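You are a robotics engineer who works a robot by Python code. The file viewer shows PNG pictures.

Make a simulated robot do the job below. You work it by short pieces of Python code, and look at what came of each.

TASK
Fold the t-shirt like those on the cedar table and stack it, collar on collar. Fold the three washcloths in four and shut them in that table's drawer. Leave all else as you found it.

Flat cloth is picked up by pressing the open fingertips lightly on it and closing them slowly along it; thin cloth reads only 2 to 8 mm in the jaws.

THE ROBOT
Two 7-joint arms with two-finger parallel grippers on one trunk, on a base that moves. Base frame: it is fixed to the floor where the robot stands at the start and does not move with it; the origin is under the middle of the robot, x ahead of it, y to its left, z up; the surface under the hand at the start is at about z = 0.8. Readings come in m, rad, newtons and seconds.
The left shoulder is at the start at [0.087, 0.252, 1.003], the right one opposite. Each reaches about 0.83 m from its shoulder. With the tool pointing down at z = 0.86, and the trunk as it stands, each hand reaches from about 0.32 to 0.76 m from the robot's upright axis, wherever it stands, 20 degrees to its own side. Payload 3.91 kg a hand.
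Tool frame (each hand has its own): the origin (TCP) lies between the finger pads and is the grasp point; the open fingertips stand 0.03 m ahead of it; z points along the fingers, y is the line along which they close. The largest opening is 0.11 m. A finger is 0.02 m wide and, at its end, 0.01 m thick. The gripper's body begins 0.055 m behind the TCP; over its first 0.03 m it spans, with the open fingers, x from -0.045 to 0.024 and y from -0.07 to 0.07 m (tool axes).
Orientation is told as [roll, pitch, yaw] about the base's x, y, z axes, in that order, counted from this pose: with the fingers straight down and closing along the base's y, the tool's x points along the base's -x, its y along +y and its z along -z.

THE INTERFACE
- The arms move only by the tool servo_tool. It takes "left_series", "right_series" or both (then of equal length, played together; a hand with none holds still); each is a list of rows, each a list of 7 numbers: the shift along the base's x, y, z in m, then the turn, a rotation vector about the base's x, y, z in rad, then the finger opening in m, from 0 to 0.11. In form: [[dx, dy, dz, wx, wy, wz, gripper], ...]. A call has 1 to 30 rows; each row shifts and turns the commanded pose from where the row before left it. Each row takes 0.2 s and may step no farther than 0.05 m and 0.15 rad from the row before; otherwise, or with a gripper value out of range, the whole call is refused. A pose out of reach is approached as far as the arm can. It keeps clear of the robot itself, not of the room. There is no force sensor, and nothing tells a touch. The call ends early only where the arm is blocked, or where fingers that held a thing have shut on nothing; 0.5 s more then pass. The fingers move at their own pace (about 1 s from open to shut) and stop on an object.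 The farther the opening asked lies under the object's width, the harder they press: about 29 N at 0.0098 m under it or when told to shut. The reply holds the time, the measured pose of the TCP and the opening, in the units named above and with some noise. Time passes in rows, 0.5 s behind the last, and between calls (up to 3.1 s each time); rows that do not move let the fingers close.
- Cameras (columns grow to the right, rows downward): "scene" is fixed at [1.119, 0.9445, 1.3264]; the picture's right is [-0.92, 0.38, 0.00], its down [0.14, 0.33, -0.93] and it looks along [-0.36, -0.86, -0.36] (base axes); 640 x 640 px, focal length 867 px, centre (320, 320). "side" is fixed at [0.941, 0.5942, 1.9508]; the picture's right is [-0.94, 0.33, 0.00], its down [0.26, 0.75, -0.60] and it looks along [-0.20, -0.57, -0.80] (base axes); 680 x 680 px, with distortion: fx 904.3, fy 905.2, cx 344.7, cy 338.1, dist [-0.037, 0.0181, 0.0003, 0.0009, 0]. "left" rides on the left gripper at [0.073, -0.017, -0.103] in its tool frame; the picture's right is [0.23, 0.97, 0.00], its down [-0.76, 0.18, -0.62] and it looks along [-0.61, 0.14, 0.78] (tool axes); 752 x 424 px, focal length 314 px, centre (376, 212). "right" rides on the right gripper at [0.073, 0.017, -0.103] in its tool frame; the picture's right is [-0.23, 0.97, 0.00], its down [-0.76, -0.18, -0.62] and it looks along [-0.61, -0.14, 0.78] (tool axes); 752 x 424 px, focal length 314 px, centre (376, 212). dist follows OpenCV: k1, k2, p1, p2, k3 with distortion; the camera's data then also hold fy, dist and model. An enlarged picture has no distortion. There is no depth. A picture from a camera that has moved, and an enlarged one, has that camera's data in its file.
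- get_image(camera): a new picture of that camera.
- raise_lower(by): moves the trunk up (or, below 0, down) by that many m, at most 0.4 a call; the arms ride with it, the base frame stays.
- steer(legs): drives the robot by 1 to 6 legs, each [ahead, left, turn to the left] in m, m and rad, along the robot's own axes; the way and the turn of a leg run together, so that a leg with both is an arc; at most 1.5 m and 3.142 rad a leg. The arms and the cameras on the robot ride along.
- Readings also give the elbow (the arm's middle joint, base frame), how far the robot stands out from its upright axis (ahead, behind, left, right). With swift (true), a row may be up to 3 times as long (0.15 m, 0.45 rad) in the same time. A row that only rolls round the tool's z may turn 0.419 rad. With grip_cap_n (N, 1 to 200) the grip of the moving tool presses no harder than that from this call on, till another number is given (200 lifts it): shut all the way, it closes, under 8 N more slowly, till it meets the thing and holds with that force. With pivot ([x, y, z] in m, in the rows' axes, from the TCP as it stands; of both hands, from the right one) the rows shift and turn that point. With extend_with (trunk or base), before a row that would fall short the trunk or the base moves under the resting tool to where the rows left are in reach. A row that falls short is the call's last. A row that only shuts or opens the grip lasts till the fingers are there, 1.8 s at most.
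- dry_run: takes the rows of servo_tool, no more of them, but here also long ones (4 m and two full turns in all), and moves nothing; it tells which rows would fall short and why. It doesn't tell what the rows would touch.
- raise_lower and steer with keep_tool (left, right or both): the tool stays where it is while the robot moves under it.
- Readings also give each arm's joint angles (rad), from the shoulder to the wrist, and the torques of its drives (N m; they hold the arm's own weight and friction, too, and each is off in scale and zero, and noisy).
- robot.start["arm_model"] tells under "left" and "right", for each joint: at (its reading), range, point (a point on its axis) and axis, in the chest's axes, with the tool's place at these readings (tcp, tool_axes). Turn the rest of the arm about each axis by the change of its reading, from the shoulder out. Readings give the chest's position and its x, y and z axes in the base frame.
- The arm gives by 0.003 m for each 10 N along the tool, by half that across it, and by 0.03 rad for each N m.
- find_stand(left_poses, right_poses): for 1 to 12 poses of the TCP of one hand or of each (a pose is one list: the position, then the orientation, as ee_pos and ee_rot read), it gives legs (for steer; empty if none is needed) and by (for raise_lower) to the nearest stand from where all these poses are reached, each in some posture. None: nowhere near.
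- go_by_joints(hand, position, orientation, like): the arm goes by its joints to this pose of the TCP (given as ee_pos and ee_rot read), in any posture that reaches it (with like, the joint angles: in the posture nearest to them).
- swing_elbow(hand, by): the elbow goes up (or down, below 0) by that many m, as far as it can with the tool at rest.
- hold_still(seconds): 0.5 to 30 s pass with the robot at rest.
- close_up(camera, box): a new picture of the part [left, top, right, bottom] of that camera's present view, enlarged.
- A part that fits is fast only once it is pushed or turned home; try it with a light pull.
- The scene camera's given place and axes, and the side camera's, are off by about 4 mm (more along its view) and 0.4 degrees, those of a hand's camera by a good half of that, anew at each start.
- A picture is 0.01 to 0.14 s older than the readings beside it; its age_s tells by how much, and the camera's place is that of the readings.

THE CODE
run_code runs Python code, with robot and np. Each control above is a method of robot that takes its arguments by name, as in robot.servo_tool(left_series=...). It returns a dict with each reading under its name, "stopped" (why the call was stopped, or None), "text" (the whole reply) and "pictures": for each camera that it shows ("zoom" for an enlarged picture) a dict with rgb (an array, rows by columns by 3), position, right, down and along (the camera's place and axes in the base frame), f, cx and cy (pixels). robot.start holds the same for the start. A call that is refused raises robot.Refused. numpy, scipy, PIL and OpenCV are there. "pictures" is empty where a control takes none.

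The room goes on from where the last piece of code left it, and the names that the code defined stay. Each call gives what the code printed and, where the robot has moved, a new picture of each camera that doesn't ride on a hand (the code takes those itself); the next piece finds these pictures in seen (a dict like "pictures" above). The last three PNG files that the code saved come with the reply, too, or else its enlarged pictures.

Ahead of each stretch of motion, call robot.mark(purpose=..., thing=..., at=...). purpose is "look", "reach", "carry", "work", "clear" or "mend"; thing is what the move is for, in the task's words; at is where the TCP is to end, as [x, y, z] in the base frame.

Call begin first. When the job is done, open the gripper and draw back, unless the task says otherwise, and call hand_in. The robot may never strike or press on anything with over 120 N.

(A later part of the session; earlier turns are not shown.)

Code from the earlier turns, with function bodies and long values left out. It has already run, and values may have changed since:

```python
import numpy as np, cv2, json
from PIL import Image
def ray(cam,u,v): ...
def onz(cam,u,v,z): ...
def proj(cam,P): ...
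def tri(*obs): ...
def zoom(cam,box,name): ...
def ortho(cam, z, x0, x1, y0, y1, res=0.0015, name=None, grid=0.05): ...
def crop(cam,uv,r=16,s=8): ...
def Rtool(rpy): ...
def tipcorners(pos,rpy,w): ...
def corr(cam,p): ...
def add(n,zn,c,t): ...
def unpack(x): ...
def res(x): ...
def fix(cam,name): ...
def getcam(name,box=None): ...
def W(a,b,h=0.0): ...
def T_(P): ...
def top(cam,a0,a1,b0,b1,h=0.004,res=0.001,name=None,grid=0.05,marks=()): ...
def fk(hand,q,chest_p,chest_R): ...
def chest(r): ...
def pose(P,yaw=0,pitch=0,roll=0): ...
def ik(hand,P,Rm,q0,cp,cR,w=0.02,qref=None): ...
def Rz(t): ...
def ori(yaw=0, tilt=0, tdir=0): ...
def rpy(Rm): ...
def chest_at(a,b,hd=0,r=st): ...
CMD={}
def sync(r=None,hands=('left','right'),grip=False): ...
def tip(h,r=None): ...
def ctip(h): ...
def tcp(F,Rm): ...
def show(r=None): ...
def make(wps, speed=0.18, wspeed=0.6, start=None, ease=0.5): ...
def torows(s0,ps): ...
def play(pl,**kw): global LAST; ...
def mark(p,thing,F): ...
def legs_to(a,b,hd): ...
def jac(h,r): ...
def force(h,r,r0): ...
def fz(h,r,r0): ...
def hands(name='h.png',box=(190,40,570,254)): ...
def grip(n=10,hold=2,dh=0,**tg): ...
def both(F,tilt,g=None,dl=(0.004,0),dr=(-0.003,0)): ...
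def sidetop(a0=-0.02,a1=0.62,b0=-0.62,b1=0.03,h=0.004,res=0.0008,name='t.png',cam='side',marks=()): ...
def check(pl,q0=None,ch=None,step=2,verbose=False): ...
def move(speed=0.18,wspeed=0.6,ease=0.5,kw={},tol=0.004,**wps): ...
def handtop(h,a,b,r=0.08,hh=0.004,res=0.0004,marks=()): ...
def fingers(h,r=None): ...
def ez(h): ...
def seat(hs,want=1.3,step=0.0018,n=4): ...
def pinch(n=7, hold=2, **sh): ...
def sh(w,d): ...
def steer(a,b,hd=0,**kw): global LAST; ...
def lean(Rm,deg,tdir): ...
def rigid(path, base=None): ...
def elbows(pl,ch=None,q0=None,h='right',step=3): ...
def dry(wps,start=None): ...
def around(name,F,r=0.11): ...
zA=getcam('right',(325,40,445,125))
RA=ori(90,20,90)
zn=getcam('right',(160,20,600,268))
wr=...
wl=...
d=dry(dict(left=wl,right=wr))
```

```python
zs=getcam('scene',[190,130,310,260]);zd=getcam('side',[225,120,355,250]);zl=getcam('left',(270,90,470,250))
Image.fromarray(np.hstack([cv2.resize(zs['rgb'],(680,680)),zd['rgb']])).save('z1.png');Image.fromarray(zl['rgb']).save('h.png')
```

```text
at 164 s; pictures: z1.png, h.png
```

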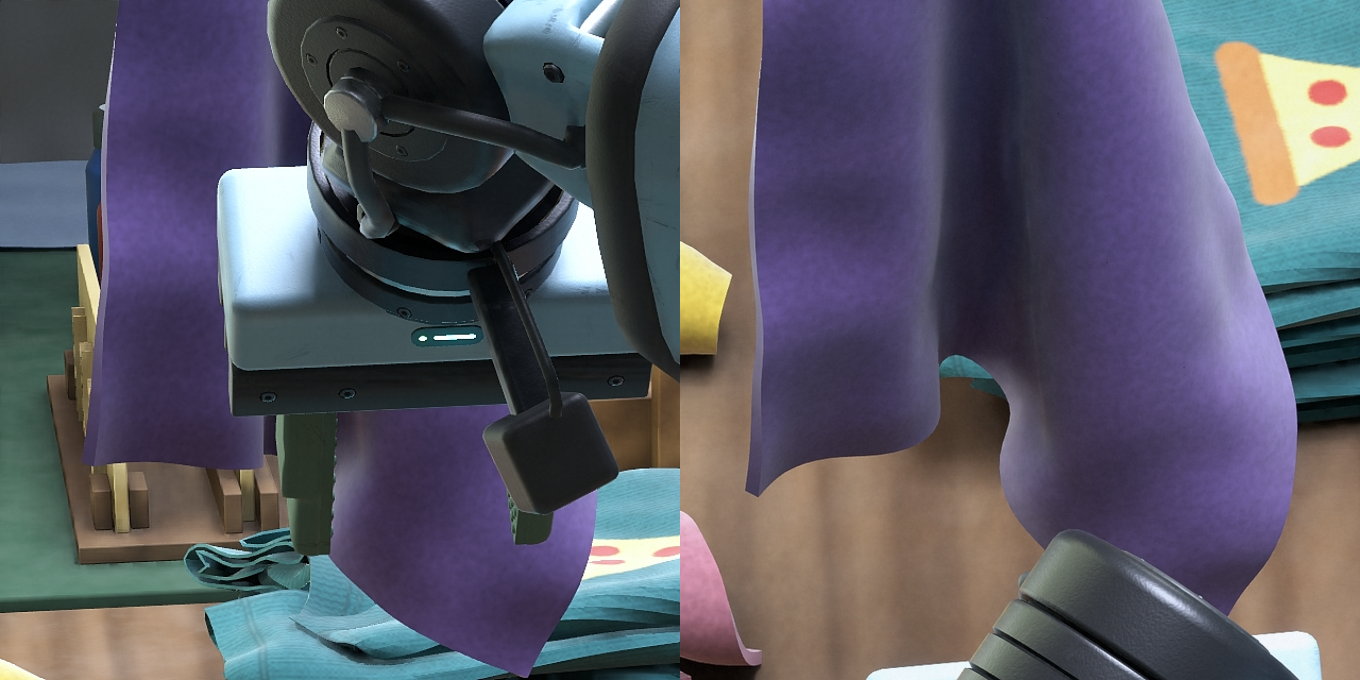

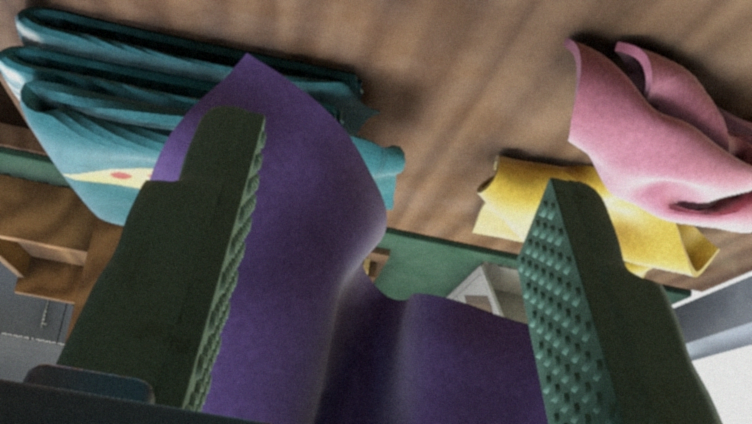

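```python
k=640/680
def t3(*o):
    P,e=tri(*o);print(T_(P),e);return T_(P)
C=t3((zs,90*k,464*k),(zd,73,492));C2=t3((zs,262*k,468*k),(zd,257,425));Bt=t3((zs,530*k,677*k),(zl,247,53))
def epi(c1,uv,c2,curve):
    # match a point of c1 to a polyline in c2
    best=None;curve=np.array(curve,float)
    for p,q in zip(curve[:-1],curve[1:]):
        for t in np.linspace(0,1,60):
            P,e=tri((c1,*uv),(c2,*(p+t*(q-p))))
            if best is None or sum(e)<best[0]: best=(sum(e),T_(P))
    print(best[1],round(best[0],4));return best[1]
edge=[(73,492),(77,380),(73,250),(76,140),(82,30)]
for uv in((97,380),(103,290),(106,150)): epi(zs,np.array(uv)*k,zd,edge)
bot=[(73,492),(105,468),(150,458),(210,453),(245,440),(258,420)]
for uv in((130,463),(170,462),(215,467)): epi(zs,np.array(uv)*k,zd,bot)
print(tip('right'),np.linalg.norm(tip('right')-C),np.linalg.norm(tip('right')-Bt))
```

```text
[ 0.3323 -0.5017  0.1774] [0.0001, 0.0001]
[ 0.2773 -0.5346  0.1654] [0.0002, 0.0002]
[ 0.2056 -0.4729  0.1125] [0.0047, 0.0047]
[ 0.3285 -0.5139  0.2006] 0.0002
[ 0.3274 -0.4695  0.2381] 0.0002
[ 0.3235 -0.4913  0.2752] 0.0
[ 0.3193 -0.5145  0.1739] 0.0
[ 0.3069 -0.5171  0.1731] 0.0
[ 0.2929 -0.5199  0.1702] 0.0002
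[ 0.2702 -0.5598  0.3752] 0.21532466058770391 0.2841410286325928
at 164 s; pictures: none, as the robot has not moved
```

```python
def yawed(Rm,deg): return Rz(np.radians(deg))@Rm
RLh=ori(-97,82,-97)
wr=[((0.26,-0.565,0.375),yawed(CMD['right'][1],60),None)]
wl=[((0.252,-0.405,0.196),RLh,0.05)]
mark('reach','purple washcloth',(0.24,-0.5,0.195))
move(left=wl,right=wr,wspeed=0.5);show()
zs=getcam('scene',[190,100,330,260]);zd=getcam('side',[225,110,375,260]);zl=getcam('left',(230,40,530,240))
Image.fromarray(np.hstack([zs['rgb'],zd['rgb'][:640]])).save('z1.png');Image.fromarray(zl['rgb']).save('h.png')
```

```text
t 167.8 stopped None base [-0.3436 -0.4922] 0.1 chest z 1.1116
  left tip [ 0.2517 -0.4053  0.1959] err [-0.3 -0.2  0. ] w 0.0507 q [ 1.63  0.6  -0.96  1.22  2.46 -1.26 -1.35]
  right tip [ 0.2606 -0.5647  0.3749] err [ 0.6  0.1 -0.2] w 0.0029 q [ 2.35  0.44 -1.18  1.24  1.85 -1.53 -1.69]
at 168 s; pictures: scene, side, z1.png, h.png
```

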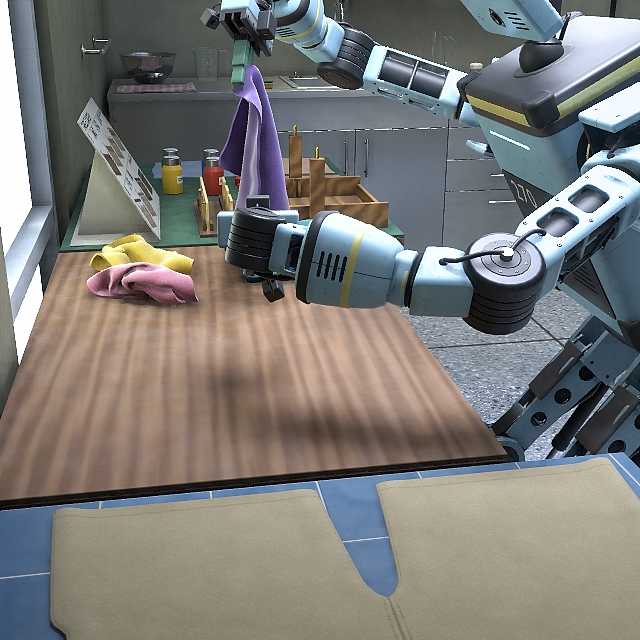

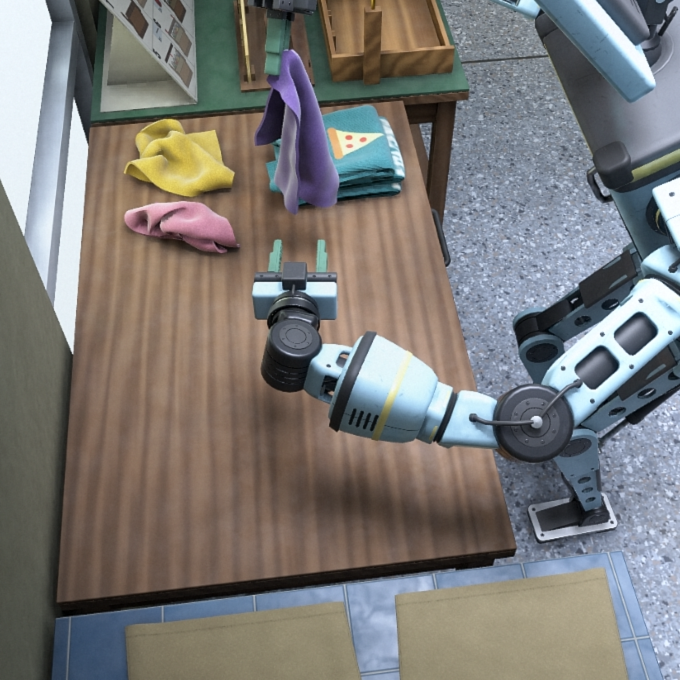

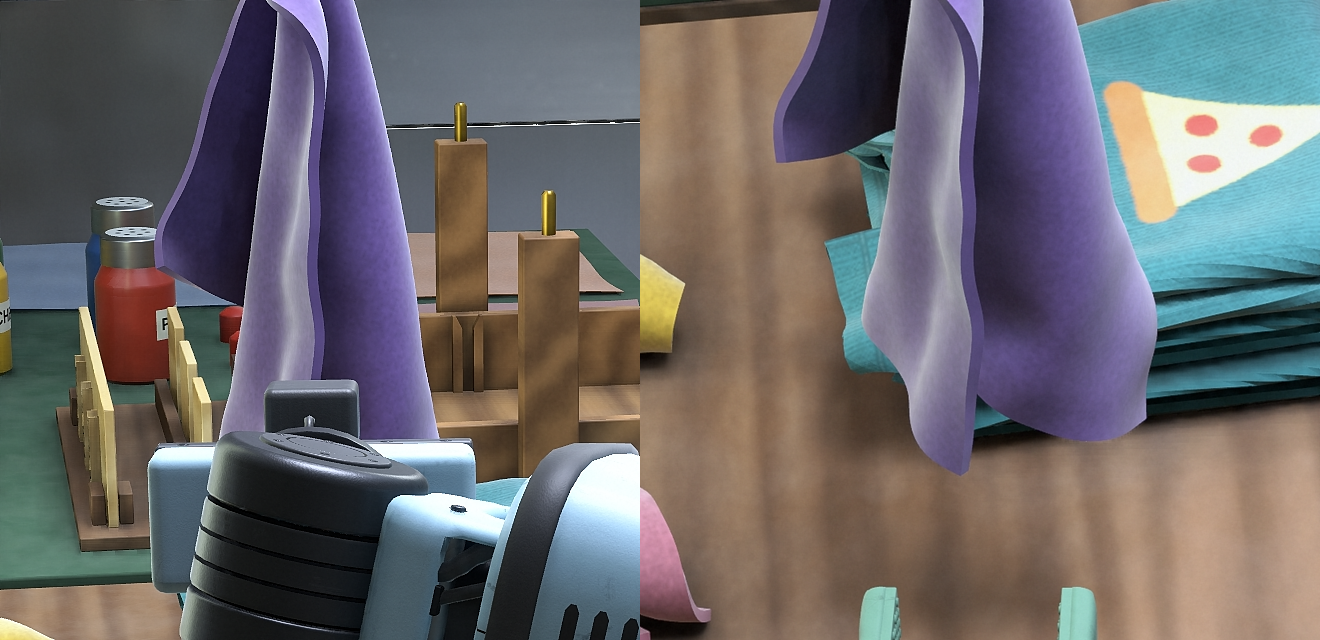

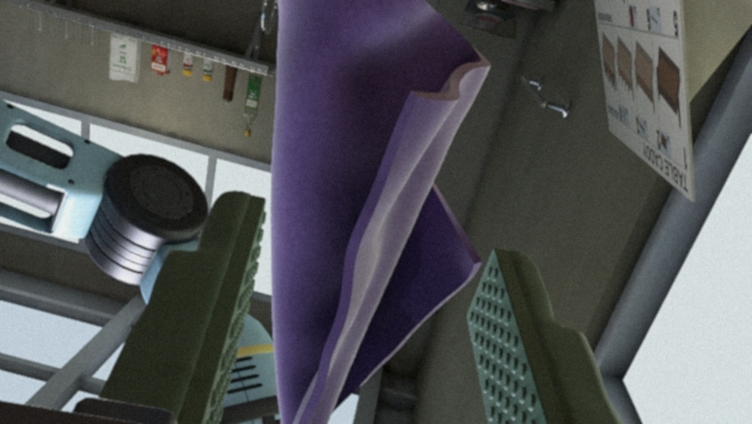

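```python
C=t3((zd,325,472),(zl,413,94));C1=t3((zd,272,425),(zl,457,88));C2=t3((zd,224,325),(zl,487,63))
# the corner along the left camera's ray, at the triangulated range
o,d=ray(zl,413,94);Cl=T_(o+d*np.linalg.norm(W(*C)-o));print('left frame',Cl)
E=epi(zl,(385,165),zd,[(325,472),(332,400),(335,310),(329,250),(332,120)])
```

```text
[ 0.2496 -0.4973  0.1705] [0.0038, 0.0038]
[ 0.2649 -0.5239  0.168 ] [0.0035, 0.0035]
[ 0.2776 -0.5818  0.1612] [0.004, 0.004]
left frame [ 0.2533 -0.4973  0.1703]
[ 0.2484 -0.4775  0.1905] 0.0034
at 168 s; pictures: none, as the robot has not moved
```

```python
RLh=ori(-88,84,-88)
move(left=[((0.256,-0.47,0.188),RLh,0.042),((0.258,-0.519,0.186),None,None)],speed=[0.12,0.06])
z0=getcam('left',(230,40,530,240))
def shut(*hs): return play({h:[(CMD[h][0],CMD[h][1],0.0)] for h in hs})
shut('left');show()
Image.fromarray(np.vstack([z0['rgb'],getcam('left',(230,40,530,240))['rgb']])).save('h.png')
Image.fromarray(getcam('side',[225,40,405,240])['rgb']).save('z1.png')
```

```text
t 173.6 stopped None base [-0.3436 -0.4922] 0.1 chest z 1.1102
  left tip [ 0.2577 -0.5189  0.1853] err [-0.3  0.2 -0.6] w 0.0029 q [ 1.59  0.47 -1.02  1.37  2.33 -0.85 -1.23]
  right tip [ 0.2605 -0.5647  0.3751] err [0.6 0.1 0. ] w 0.0029 q [ 2.35  0.44 -1.18  1.24  1.86 -1.53 -1.7 ]
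at 174 s; pictures: scene, side, h.png, z1.png
```

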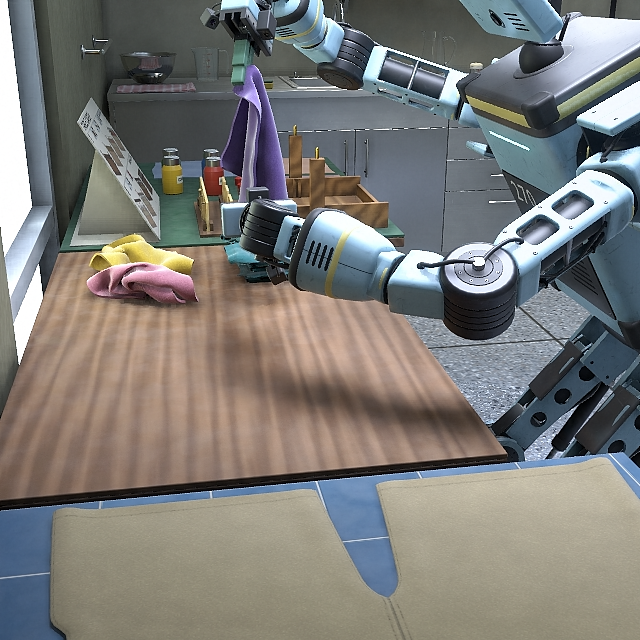

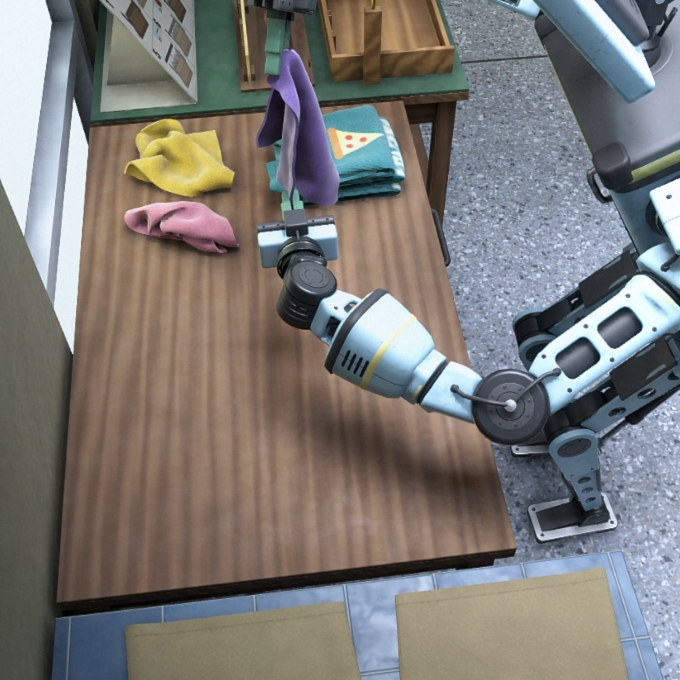

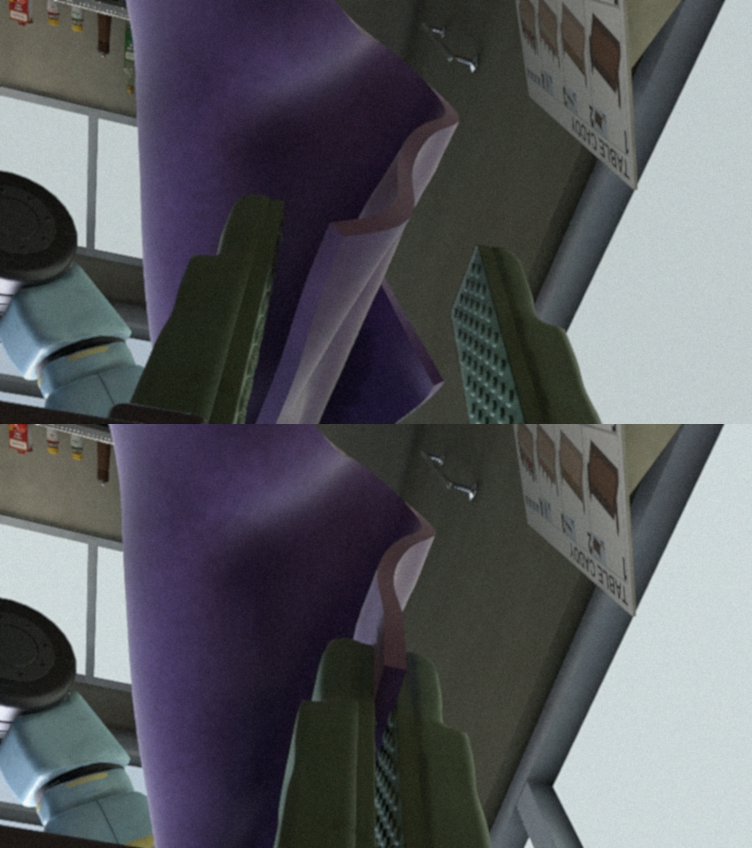

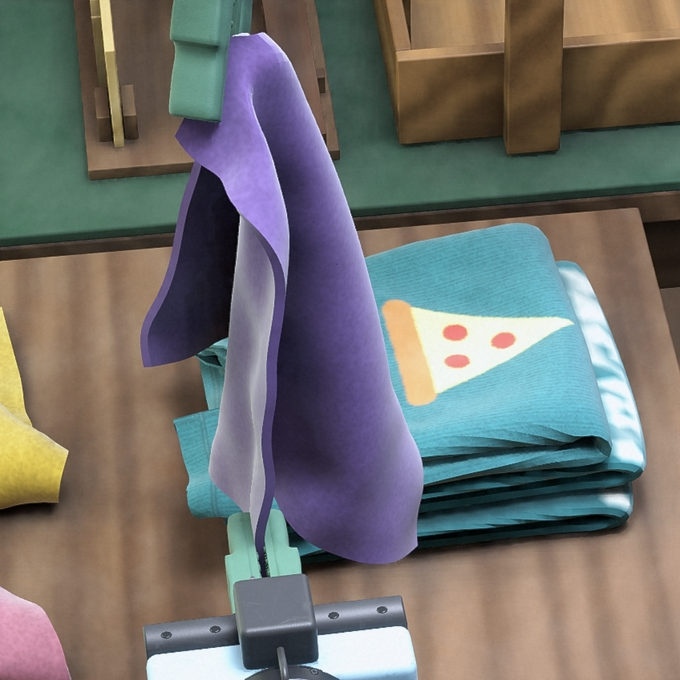

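```python
wl=[((0.255,-0.43,0.225),ori(-89,55,-85),None),((0.25,-0.37,0.32),ori(-90,25,-20),None)]
wr=[((0.255,-0.565,0.35),ori(120,35,40),None),((0.25,-0.558,0.32),ori(90,35,10),None)]
mark('work','purple washcloth',(0.25,-0.46,0.32))
move(left=wl,right=wr,speed=0.15);show()
Image.fromarray(getcam('side',[200,30,400,260])['rgb']).save('z1.png');hands(box=(0,0,752,424))
```

```text
t 177.7 stopped None base [-0.3436 -0.4922] 0.1 chest z 1.1103
  left tip [ 0.2497 -0.3694  0.3203] err [-0.1  0.7  0.3] w 0.0029 q [ 2.51  0.55 -1.51  1.56  1.66 -1.52 -0.52]
  right tip [ 0.2499 -0.5584  0.3196] err [-0.2 -0.3 -0.4] w 0.0029 q [ 2.47  0.43 -1.46  1.66  1.4  -1.51 -0.32]
at 178 s; pictures: scene, side, z1.png, h.png
```

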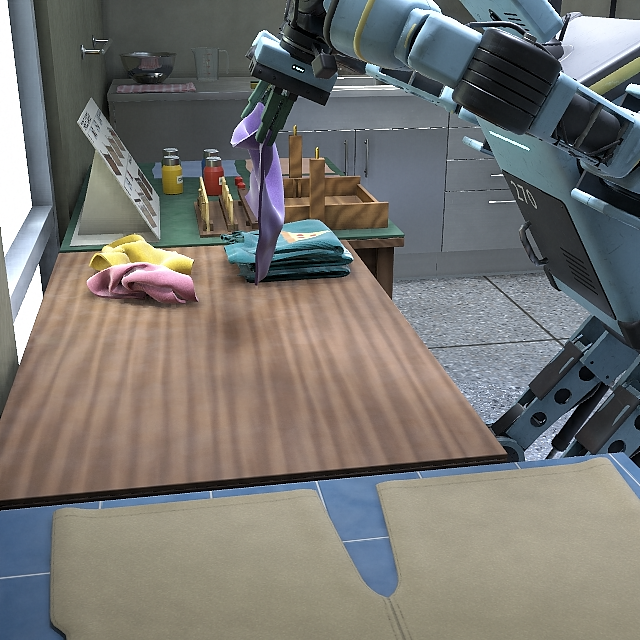

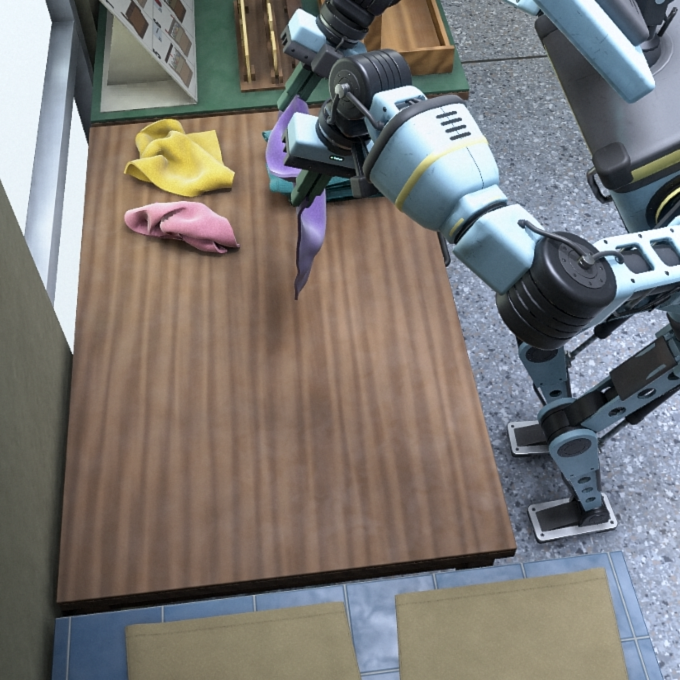

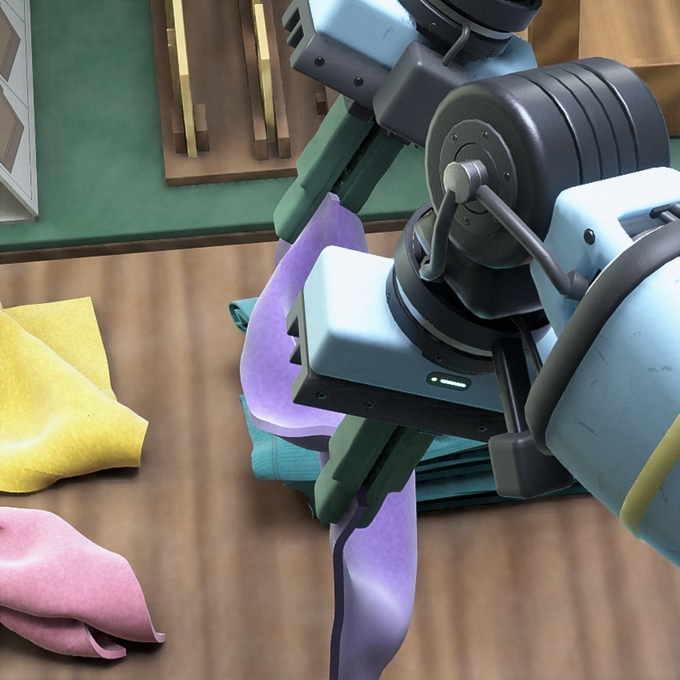

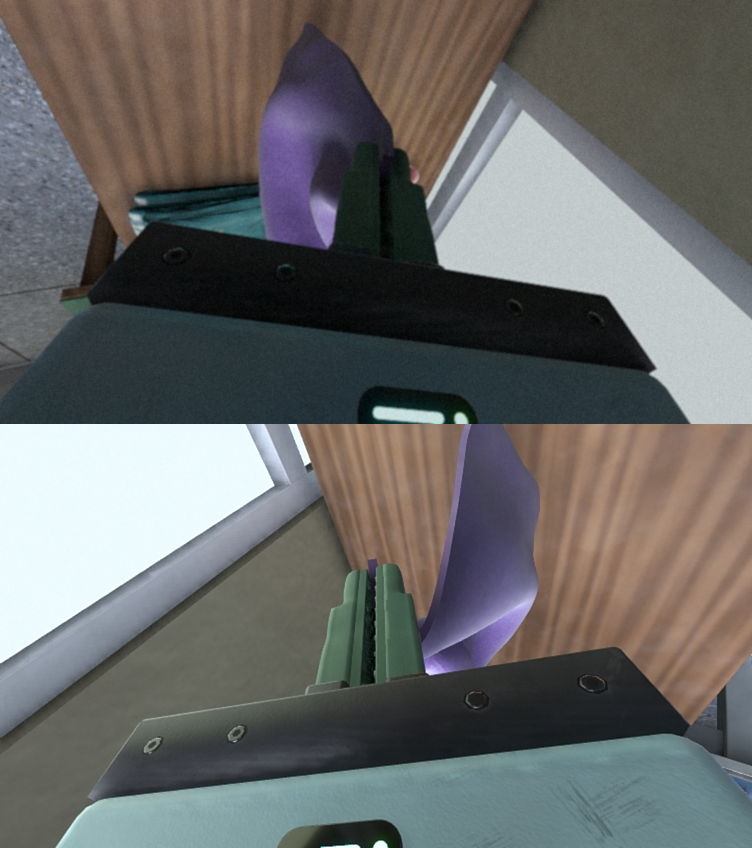

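```python
mark('reach','purple washcloth',(0.25,-0.5,0.19))
RRh=ori(90,82,90)
wl=[((0.25,-0.37,0.325),None,None),((0.255,-0.385,0.36),ori(-90,28,-10),None),((0.26,-0.39,0.385),ori(-90,32,-5),None)]
wr=[((0.25,-0.562,0.32),None,0.05),((0.245,-0.60,0.29),ori(90,40,55),None),((0.25,-0.565,0.2),RRh,None)]
d=dry(dict(left=wl,right=wr))
if 'every row' in d['text']:
    move(left=wl,right=wr,speed=0.15,wspeed=0.65);show()
    zs=getcam('scene',[170,100,350,280]);zd=getcam('side',[210,120,390,300]);zr=getcam('right',(200,0,560,240))
    Image.fromarray(np.hstack([zs['rgb'],zd['rgb'][:640]])).save('z1.png');Image.fromarray(zr['rgb']).save('h.png')
```

```text
Traceback (most recent call last):
  File "code67", line 6, in <module>
    d=dry(dict(left=wl,right=wr))
  File "code43", line 7, in dry
    g=g if gg is None else gg;ps.append((tcp(F,Rm),Rm,g))
                                         ~~~^^^^^^
  File "code12", line 14, in tcp
    def tcp(F,Rm): return W(*F)-0.03*Rm[:,2]
                                     ~~^^^^^
TypeError: 'NoneType' object is not subscriptable
at 178 s; pictures: none, as the robot has not moved
```

```python
def dry(wps,start=None):
    start=start or CMD;kw={}
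    for h,w in wps.items():
        g=start[h][2];R_=start[h][1];ps=[]
        for F,Rm,gg in w:
            g=g if gg is None else gg;R_=R_ if Rm is None else Rm;ps.append((tcp(F,R_),R_,g))
        kw[h+'_series']=torows(start[h],ps)
    d=robot.dry_run(**kw);print(d['text'].split('\nat ')[0]);return 'every row' in d['text']
if dry(dict(left=wl,right=wr)):
    move(left=wl,right=wr,speed=0.15,wspeed=0.65);show()
    zs=getcam('scene',[170,100,350,280]);zd=getcam('side',[210,120,390,300]);zr=getcam('right',(200,0,560,240))
    Image.fromarray(np.hstack([zs['rgb'],zd['rgb'][:640]])).save('z1.png');Image.fromarray(zr['rgb']).save('h.png')
```

```text
every row is in reach
t 182.7 stopped None base [-0.3437 -0.4922] 0.1 chest z 1.1104
  left tip [ 0.2595 -0.3903  0.385 ] err [-0.4 -0.3  0.1] w 0.0029 q [ 2.63  0.43 -1.53  1.46  1.58 -1.57 -0.53]
  right tip [ 0.2501 -0.5649  0.1999] err [ 0.   0.1 -0.2] w 0.05 q [ 1.58  0.64 -0.94  1.4   2.39 -1.04 -1.25]
at 183 s; pictures: scene, side, z1.png, h.png
```

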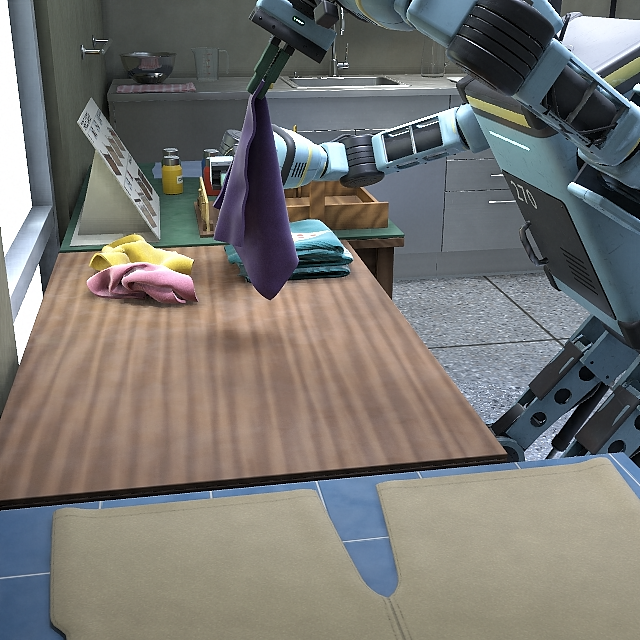

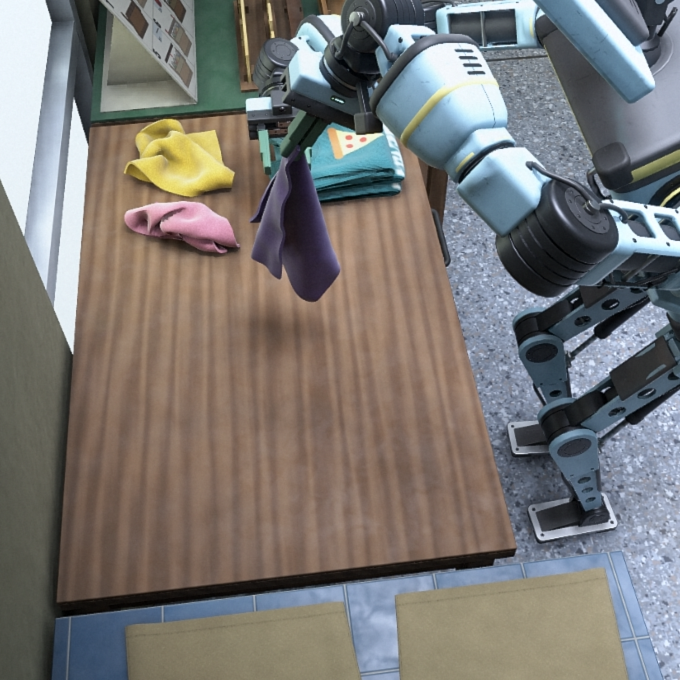

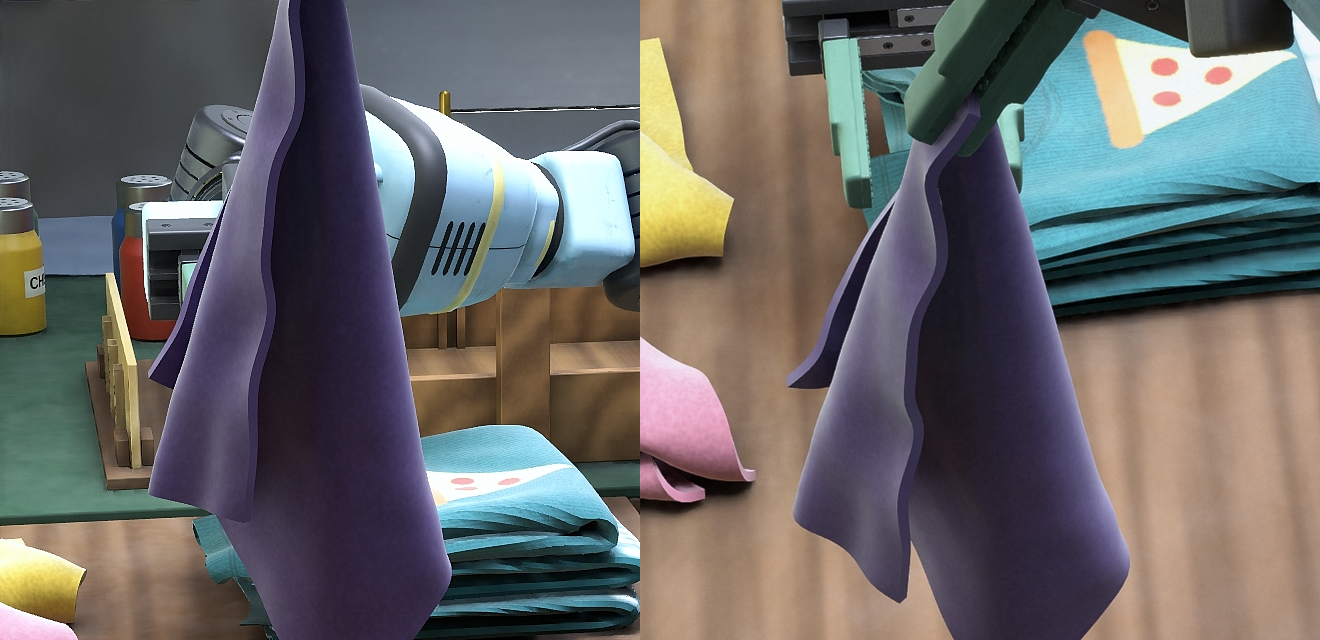

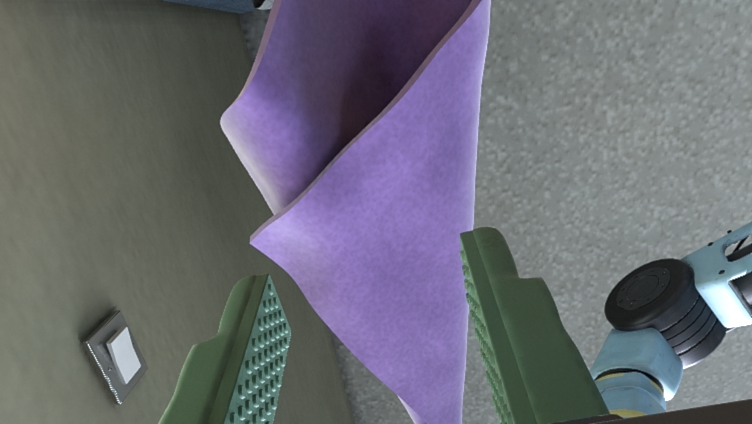

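```python
A=t3((zs,149,376),(zd,147,384),(zr,251,241))
A1=epi(zd,(186,386),zr,[(251,241),(290,205),(330,165),(400,95)])
A2=epi(zs,(172,388),zr,[(251,241),(290,205),(330,165),(400,95)])
Dp=t3((zs,245,521),(zd,260,602));print(tip('left'))
```

```text
[ 0.3168 -0.4497  0.2103] [0.0018, 0.0015, 0.003]
[ 0.3029 -0.4562  0.2026] 0.0
[ 0.3096 -0.438   0.2077] 0.0
[ 0.2842 -0.3759  0.165 ] [0.0011, 0.0011]
[ 0.2595 -0.3903  0.385 ]
at 183 s; pictures: none, as the robot has not moved
```

```python
move(left=[((0.28,-0.395,0.385),yawed(CMD['left'][1],-72),None)],right=[((0.24,-0.535,0.226),ori(90,86,90),0.045)],wspeed=0.5);show()
zs=getcam('scene',[190,100,370,280]);zd=getcam('side',[210,120,390,300]);zr=getcam('right',(200,0,560,240))
Image.fromarray(np.hstack([zs['rgb'],zd['rgb'][:640]])).save('z1.png');Image.fromarray(zr['rgb']).save('h.png')
```

```text
t 189.3 stopped None base [-0.3436 -0.4922] 0.1 chest z 1.1111
  left tip [ 0.2796 -0.3952  0.3845] err [-0.5 -0.2 -0.4] w 0.0029 q [ 2.41  0.38 -1.24  0.98  1.92 -1.66 -2.06]
  right tip [ 0.2408 -0.5345  0.2273] err [0.8 0.4 1.4] w 0.0469 q [ 1.58  0.61 -0.94  1.46  2.41 -0.96 -1.21]
at 189 s; pictures: scene, side, z1.png, h.png
```

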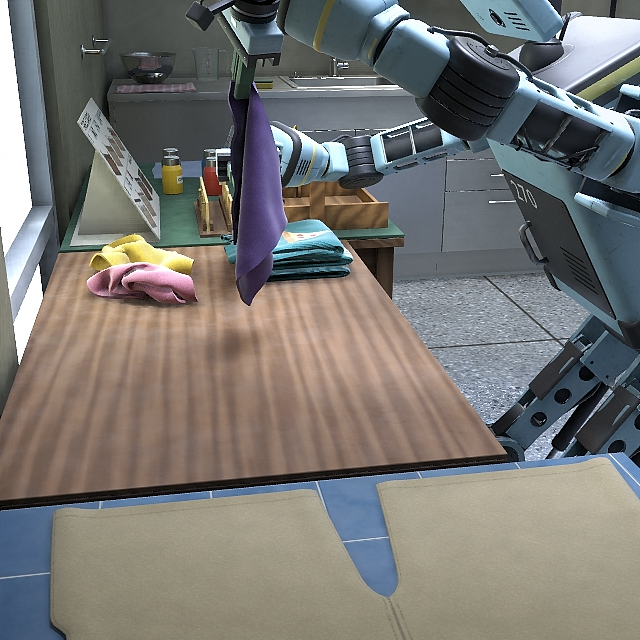

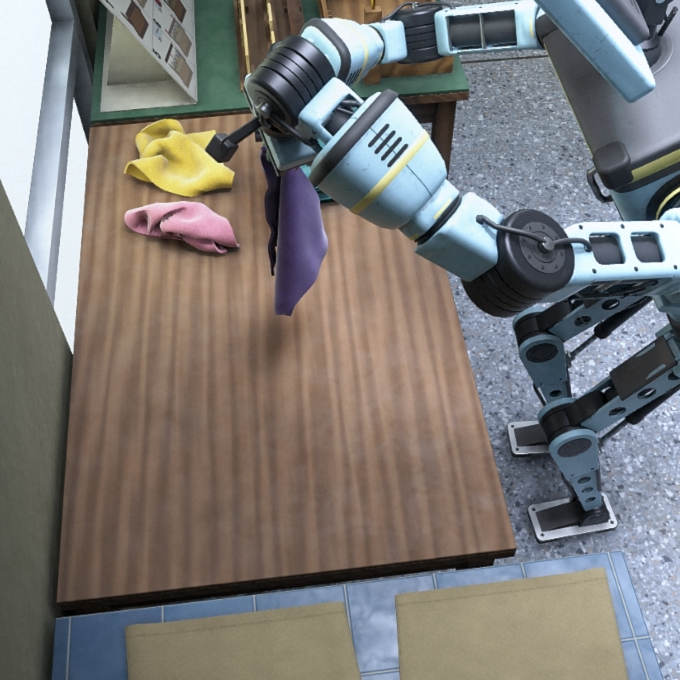

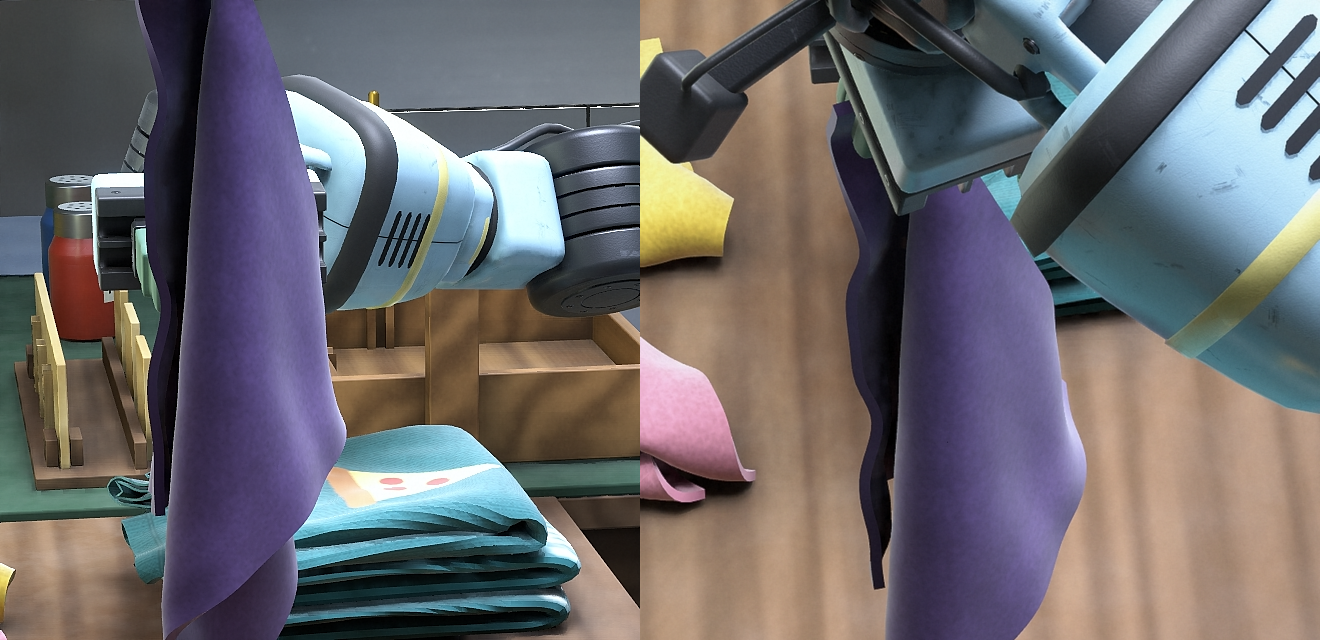

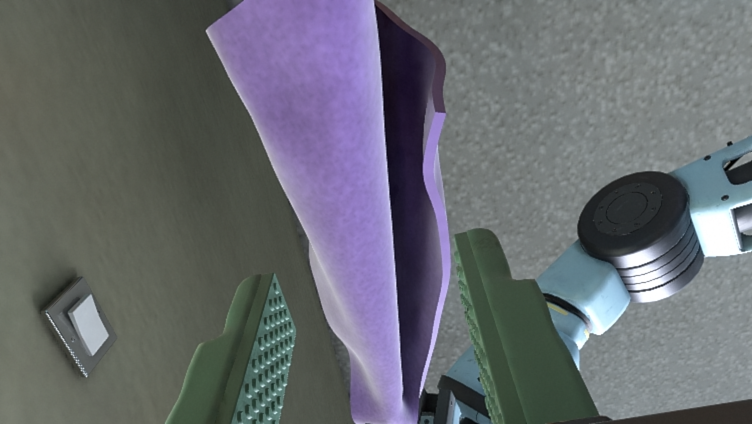

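```python
A=t3((zd,422,380),(zr,439,113))
o,d=ray(zr,439,113);Ar=T_(o+d*np.linalg.norm(W(*A)-o));print(Ar)
assert abs(Ar[0]-0.235)<0.03 and abs(Ar[1]+0.47)<0.03 and abs(Ar[2]-0.21)<0.02
G=Ar+[-0.001,0.022,0.016]
move(right=[(G+[0,-0.04,0.002],None,0.032),(G,None,None)],speed=[0.1,0.06])
z0=getcam('right',(230,40,530,240));shut('right');show()
Image.fromarray(np.vstack([z0['rgb'],getcam('right',(230,40,530,240))['rgb']])).save('h.png')
```

```text
[ 0.2114 -0.4474  0.2033] [0.0009, 0.0009]
[ 0.2105 -0.4474  0.2034]
t 195.1 stopped None base [-0.3436 -0.4922] 0.1 chest z 1.1109
  left tip [ 0.2798 -0.3952  0.3847] err [-0.4 -0.1 -0.3] w 0.0029 q [ 2.43  0.39 -1.28  0.98  1.96 -1.64 -2.07]
  right tip [ 0.2108 -0.4246  0.2202] err [1.4 0.6 0.9] w 0.003 q [ 1.62  0.46 -1.08  1.55  2.29 -0.7  -1.1 ]
at 195 s; pictures: scene, side, h.png
```

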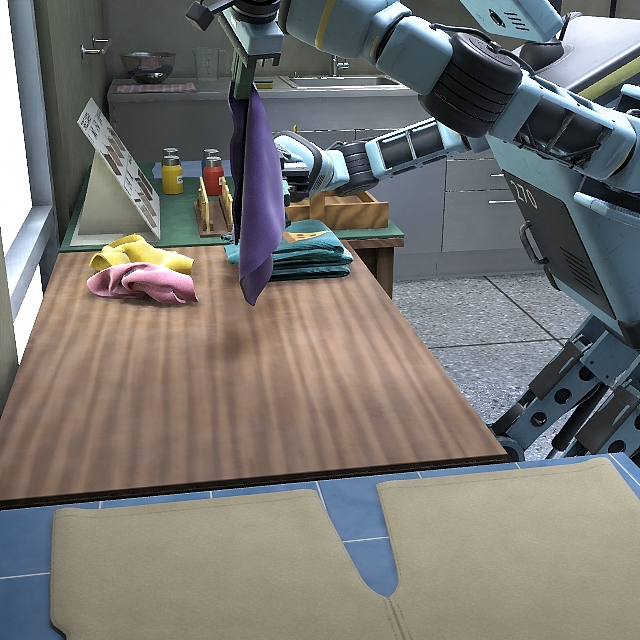

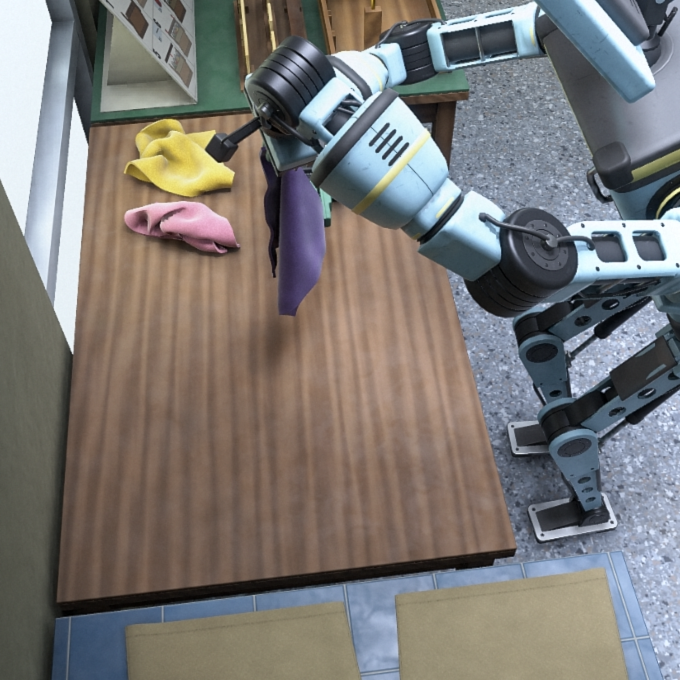

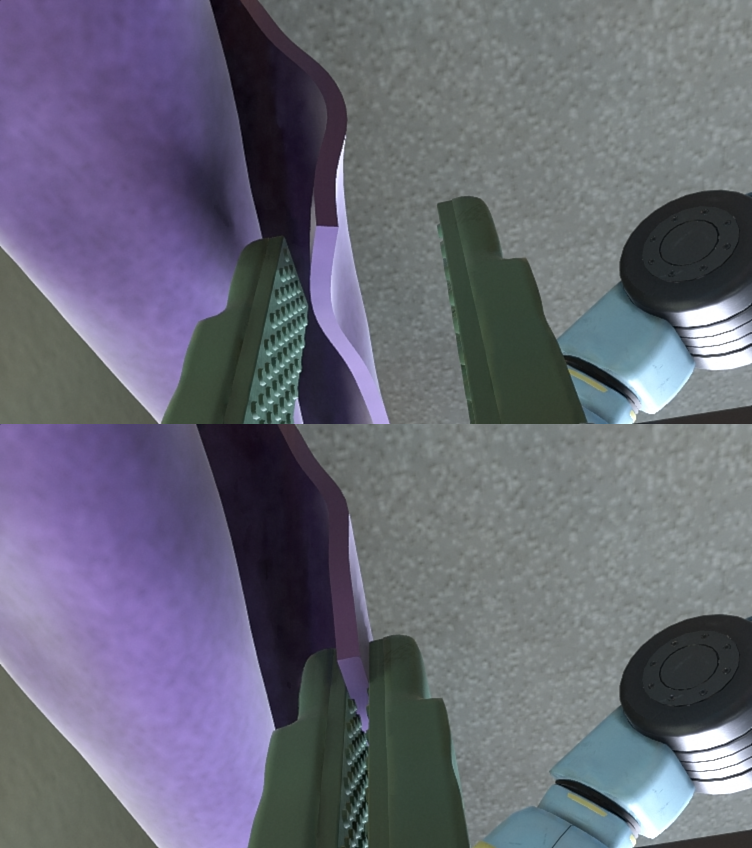

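```python
wl=[((0.22,-0.345,0.33),ori(-125,20,-40),None),((0.10,-0.325,0.26),ori(-90,0),None)]
wr=[((0.19,-0.495,0.225),ori(90,50,90),None),((0.10,-0.522,0.26),ori(90,0),None)]
mark('work','purple washcloth',(0.10,-0.42,0.26))
if dry(dict(left=wl+[((0.05,-0.325,0.225),None,None),((0.32,-0.325,0.025),None,None),((0.2,-0.325,0.1),ori(-90,20),None),((0.10,-0.325,0.02),ori(-90,40),None)],
            right=wr+[((0.05,-0.522,0.225),None,None),((0.32,-0.522,0.025),None,None),((0.2,-0.522,0.1),ori(90,20),None),((0.10,-0.522,0.02),ori(90,40),None)])):
    move(left=wl,right=wr,speed=0.15,wspeed=0.6);show()
    Image.fromarray(getcam('scene',[270,110,450,340])['rgb']).save('z1.png');hands(box=(100,0,660,315))
```

```text
every row is in reach
t 199.1 stopped None base [-0.3436 -0.4922] 0.1 chest z 1.1103
  left tip [ 0.1    -0.3251  0.26  ] err [-0.  -0.1 -0. ] w 0.0029 q [ 2.52  0.7  -1.55  1.9   1.98 -1.74 -0.34]
  right tip [ 0.1007 -0.5218  0.2607] err [0.7 0.1 0.7] w 0.003 q [ 2.55  0.3  -1.59  1.68  2.02 -1.64 -0.18]
at 199 s; pictures: scene, side, z1.png, h.png
```

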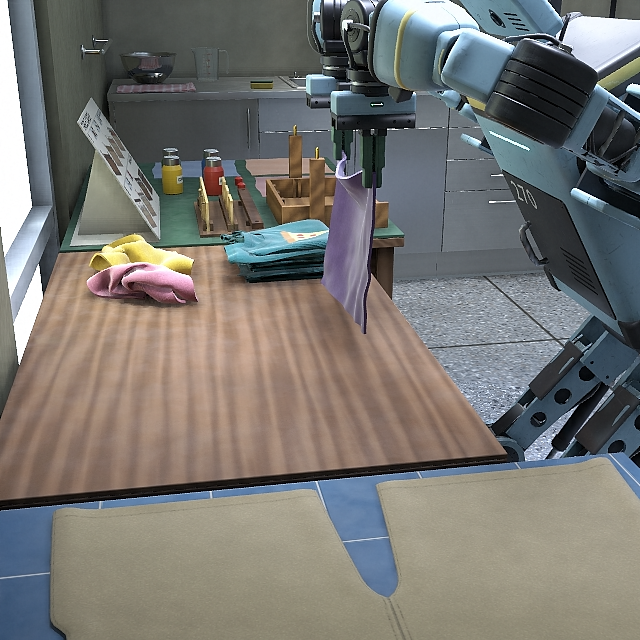

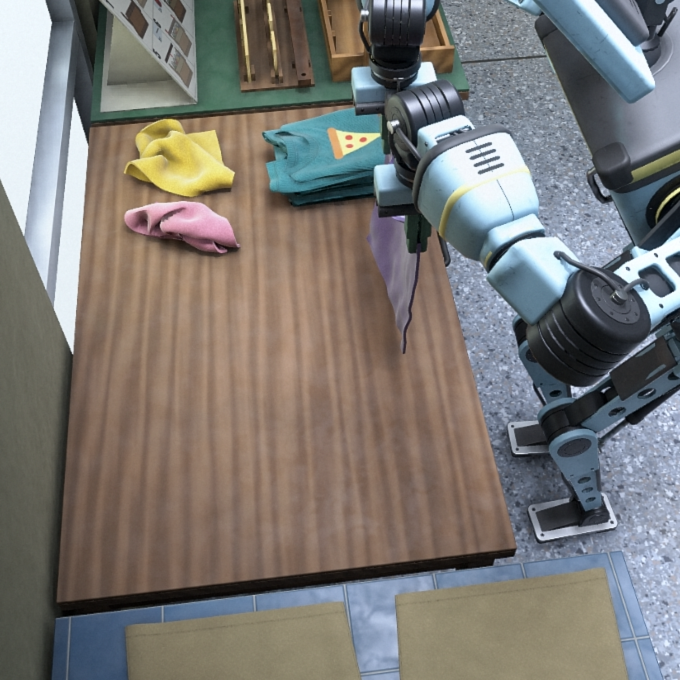

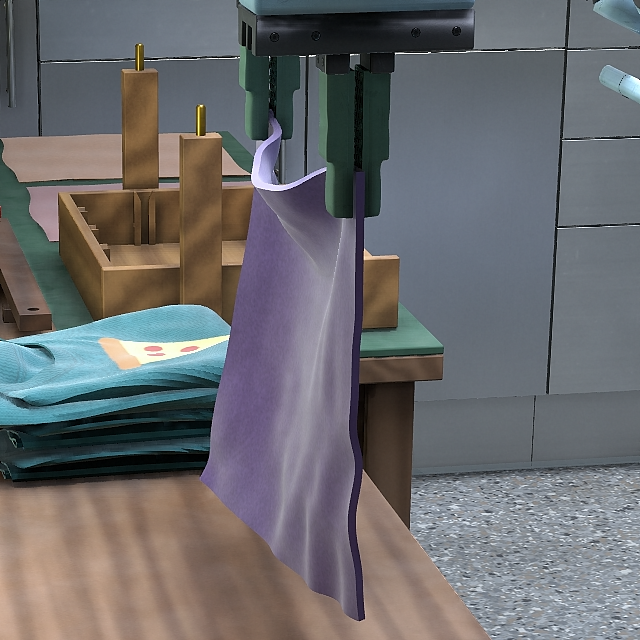

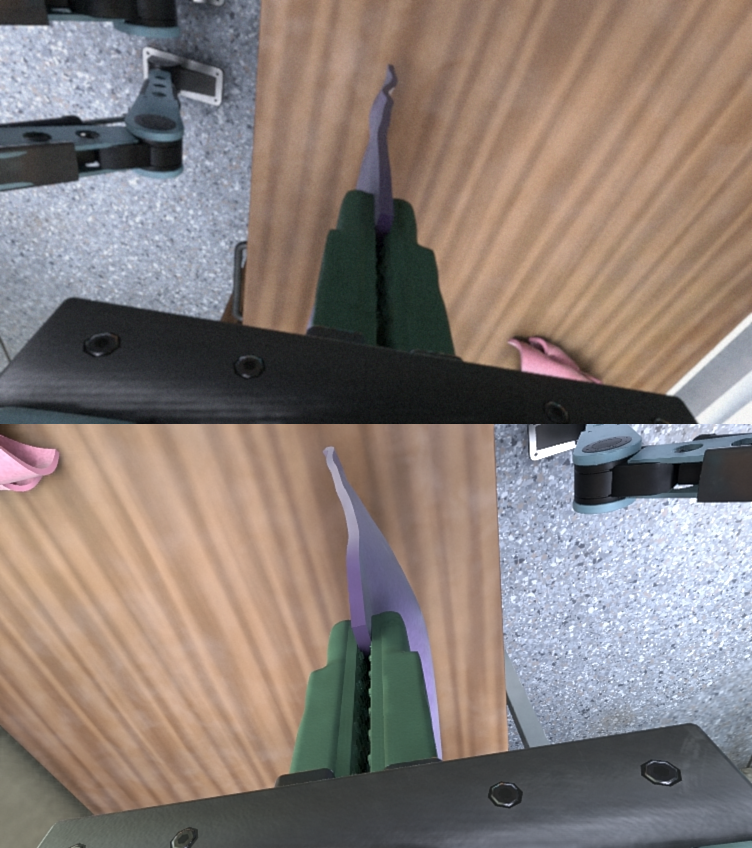

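```python
zs=getcam('scene',[270,110,450,340]);sdn=getcam('side');zl=getcam('left',(100,0,660,315));zr=getcam('right',(100,0,660,315))
BL=t3((zs,361,620),(sdn,404,353),(zl,391,66));BR=t3((zs,202,480),(zr,328,24));print(np.linalg.norm(BL-BR))
Lh=0.26-(BL[2]+BR[2])/2;print('hang',Lh)
bl,br=-0.322,-0.527
def pair(a,h,tilt=0,g=None,dl=0.004,dr=-0.002): return ((a+dl,bl,h),ori(-90,tilt),g),((a+dr,br,h),ori(90,tilt),g)
def go(w,**k): return move(left=[x[0] for x in w],right=[x[1] for x in w],**k)
mark('work','purple washcloth',(0.32,-0.425,0.025))
go([pair(0.065,Lh+0.012),pair(0.085,Lh-0.006),pair(0.15,Lh-0.045),pair(0.25,0.08),pair(0.32,0.022)],speed=0.12);show()
sidetop(0.0,0.4,-0.62,-0.22,res=0.0006);hands(box=(0,0,752,424))
```

```text
[ 0.1035 -0.3113  0.0424] [0.0126, 0.002, 0.0106]
[ 0.1279 -0.5615  0.0376] [0.0055, 0.0055]
0.251486125168649
hang 0.22000769575697277
t 205.7 stopped None base [-0.3437 -0.4922] 0.1 chest z 1.1108
  left tip [ 0.3239 -0.3218  0.0217] err [-0.1  0.3 -0.3] w 0.0029 q [ 2.06  0.28 -1.74  0.87  1.66 -1.42 -0.98]
  right tip [ 0.3186 -0.5267  0.0228] err [0.5 0.1 0.8] w 0.003 q [ 2.05 -0.11 -1.78  0.52  1.73 -1.42 -0.95]
at 206 s; pictures: scene, side, t.png, h.png
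```

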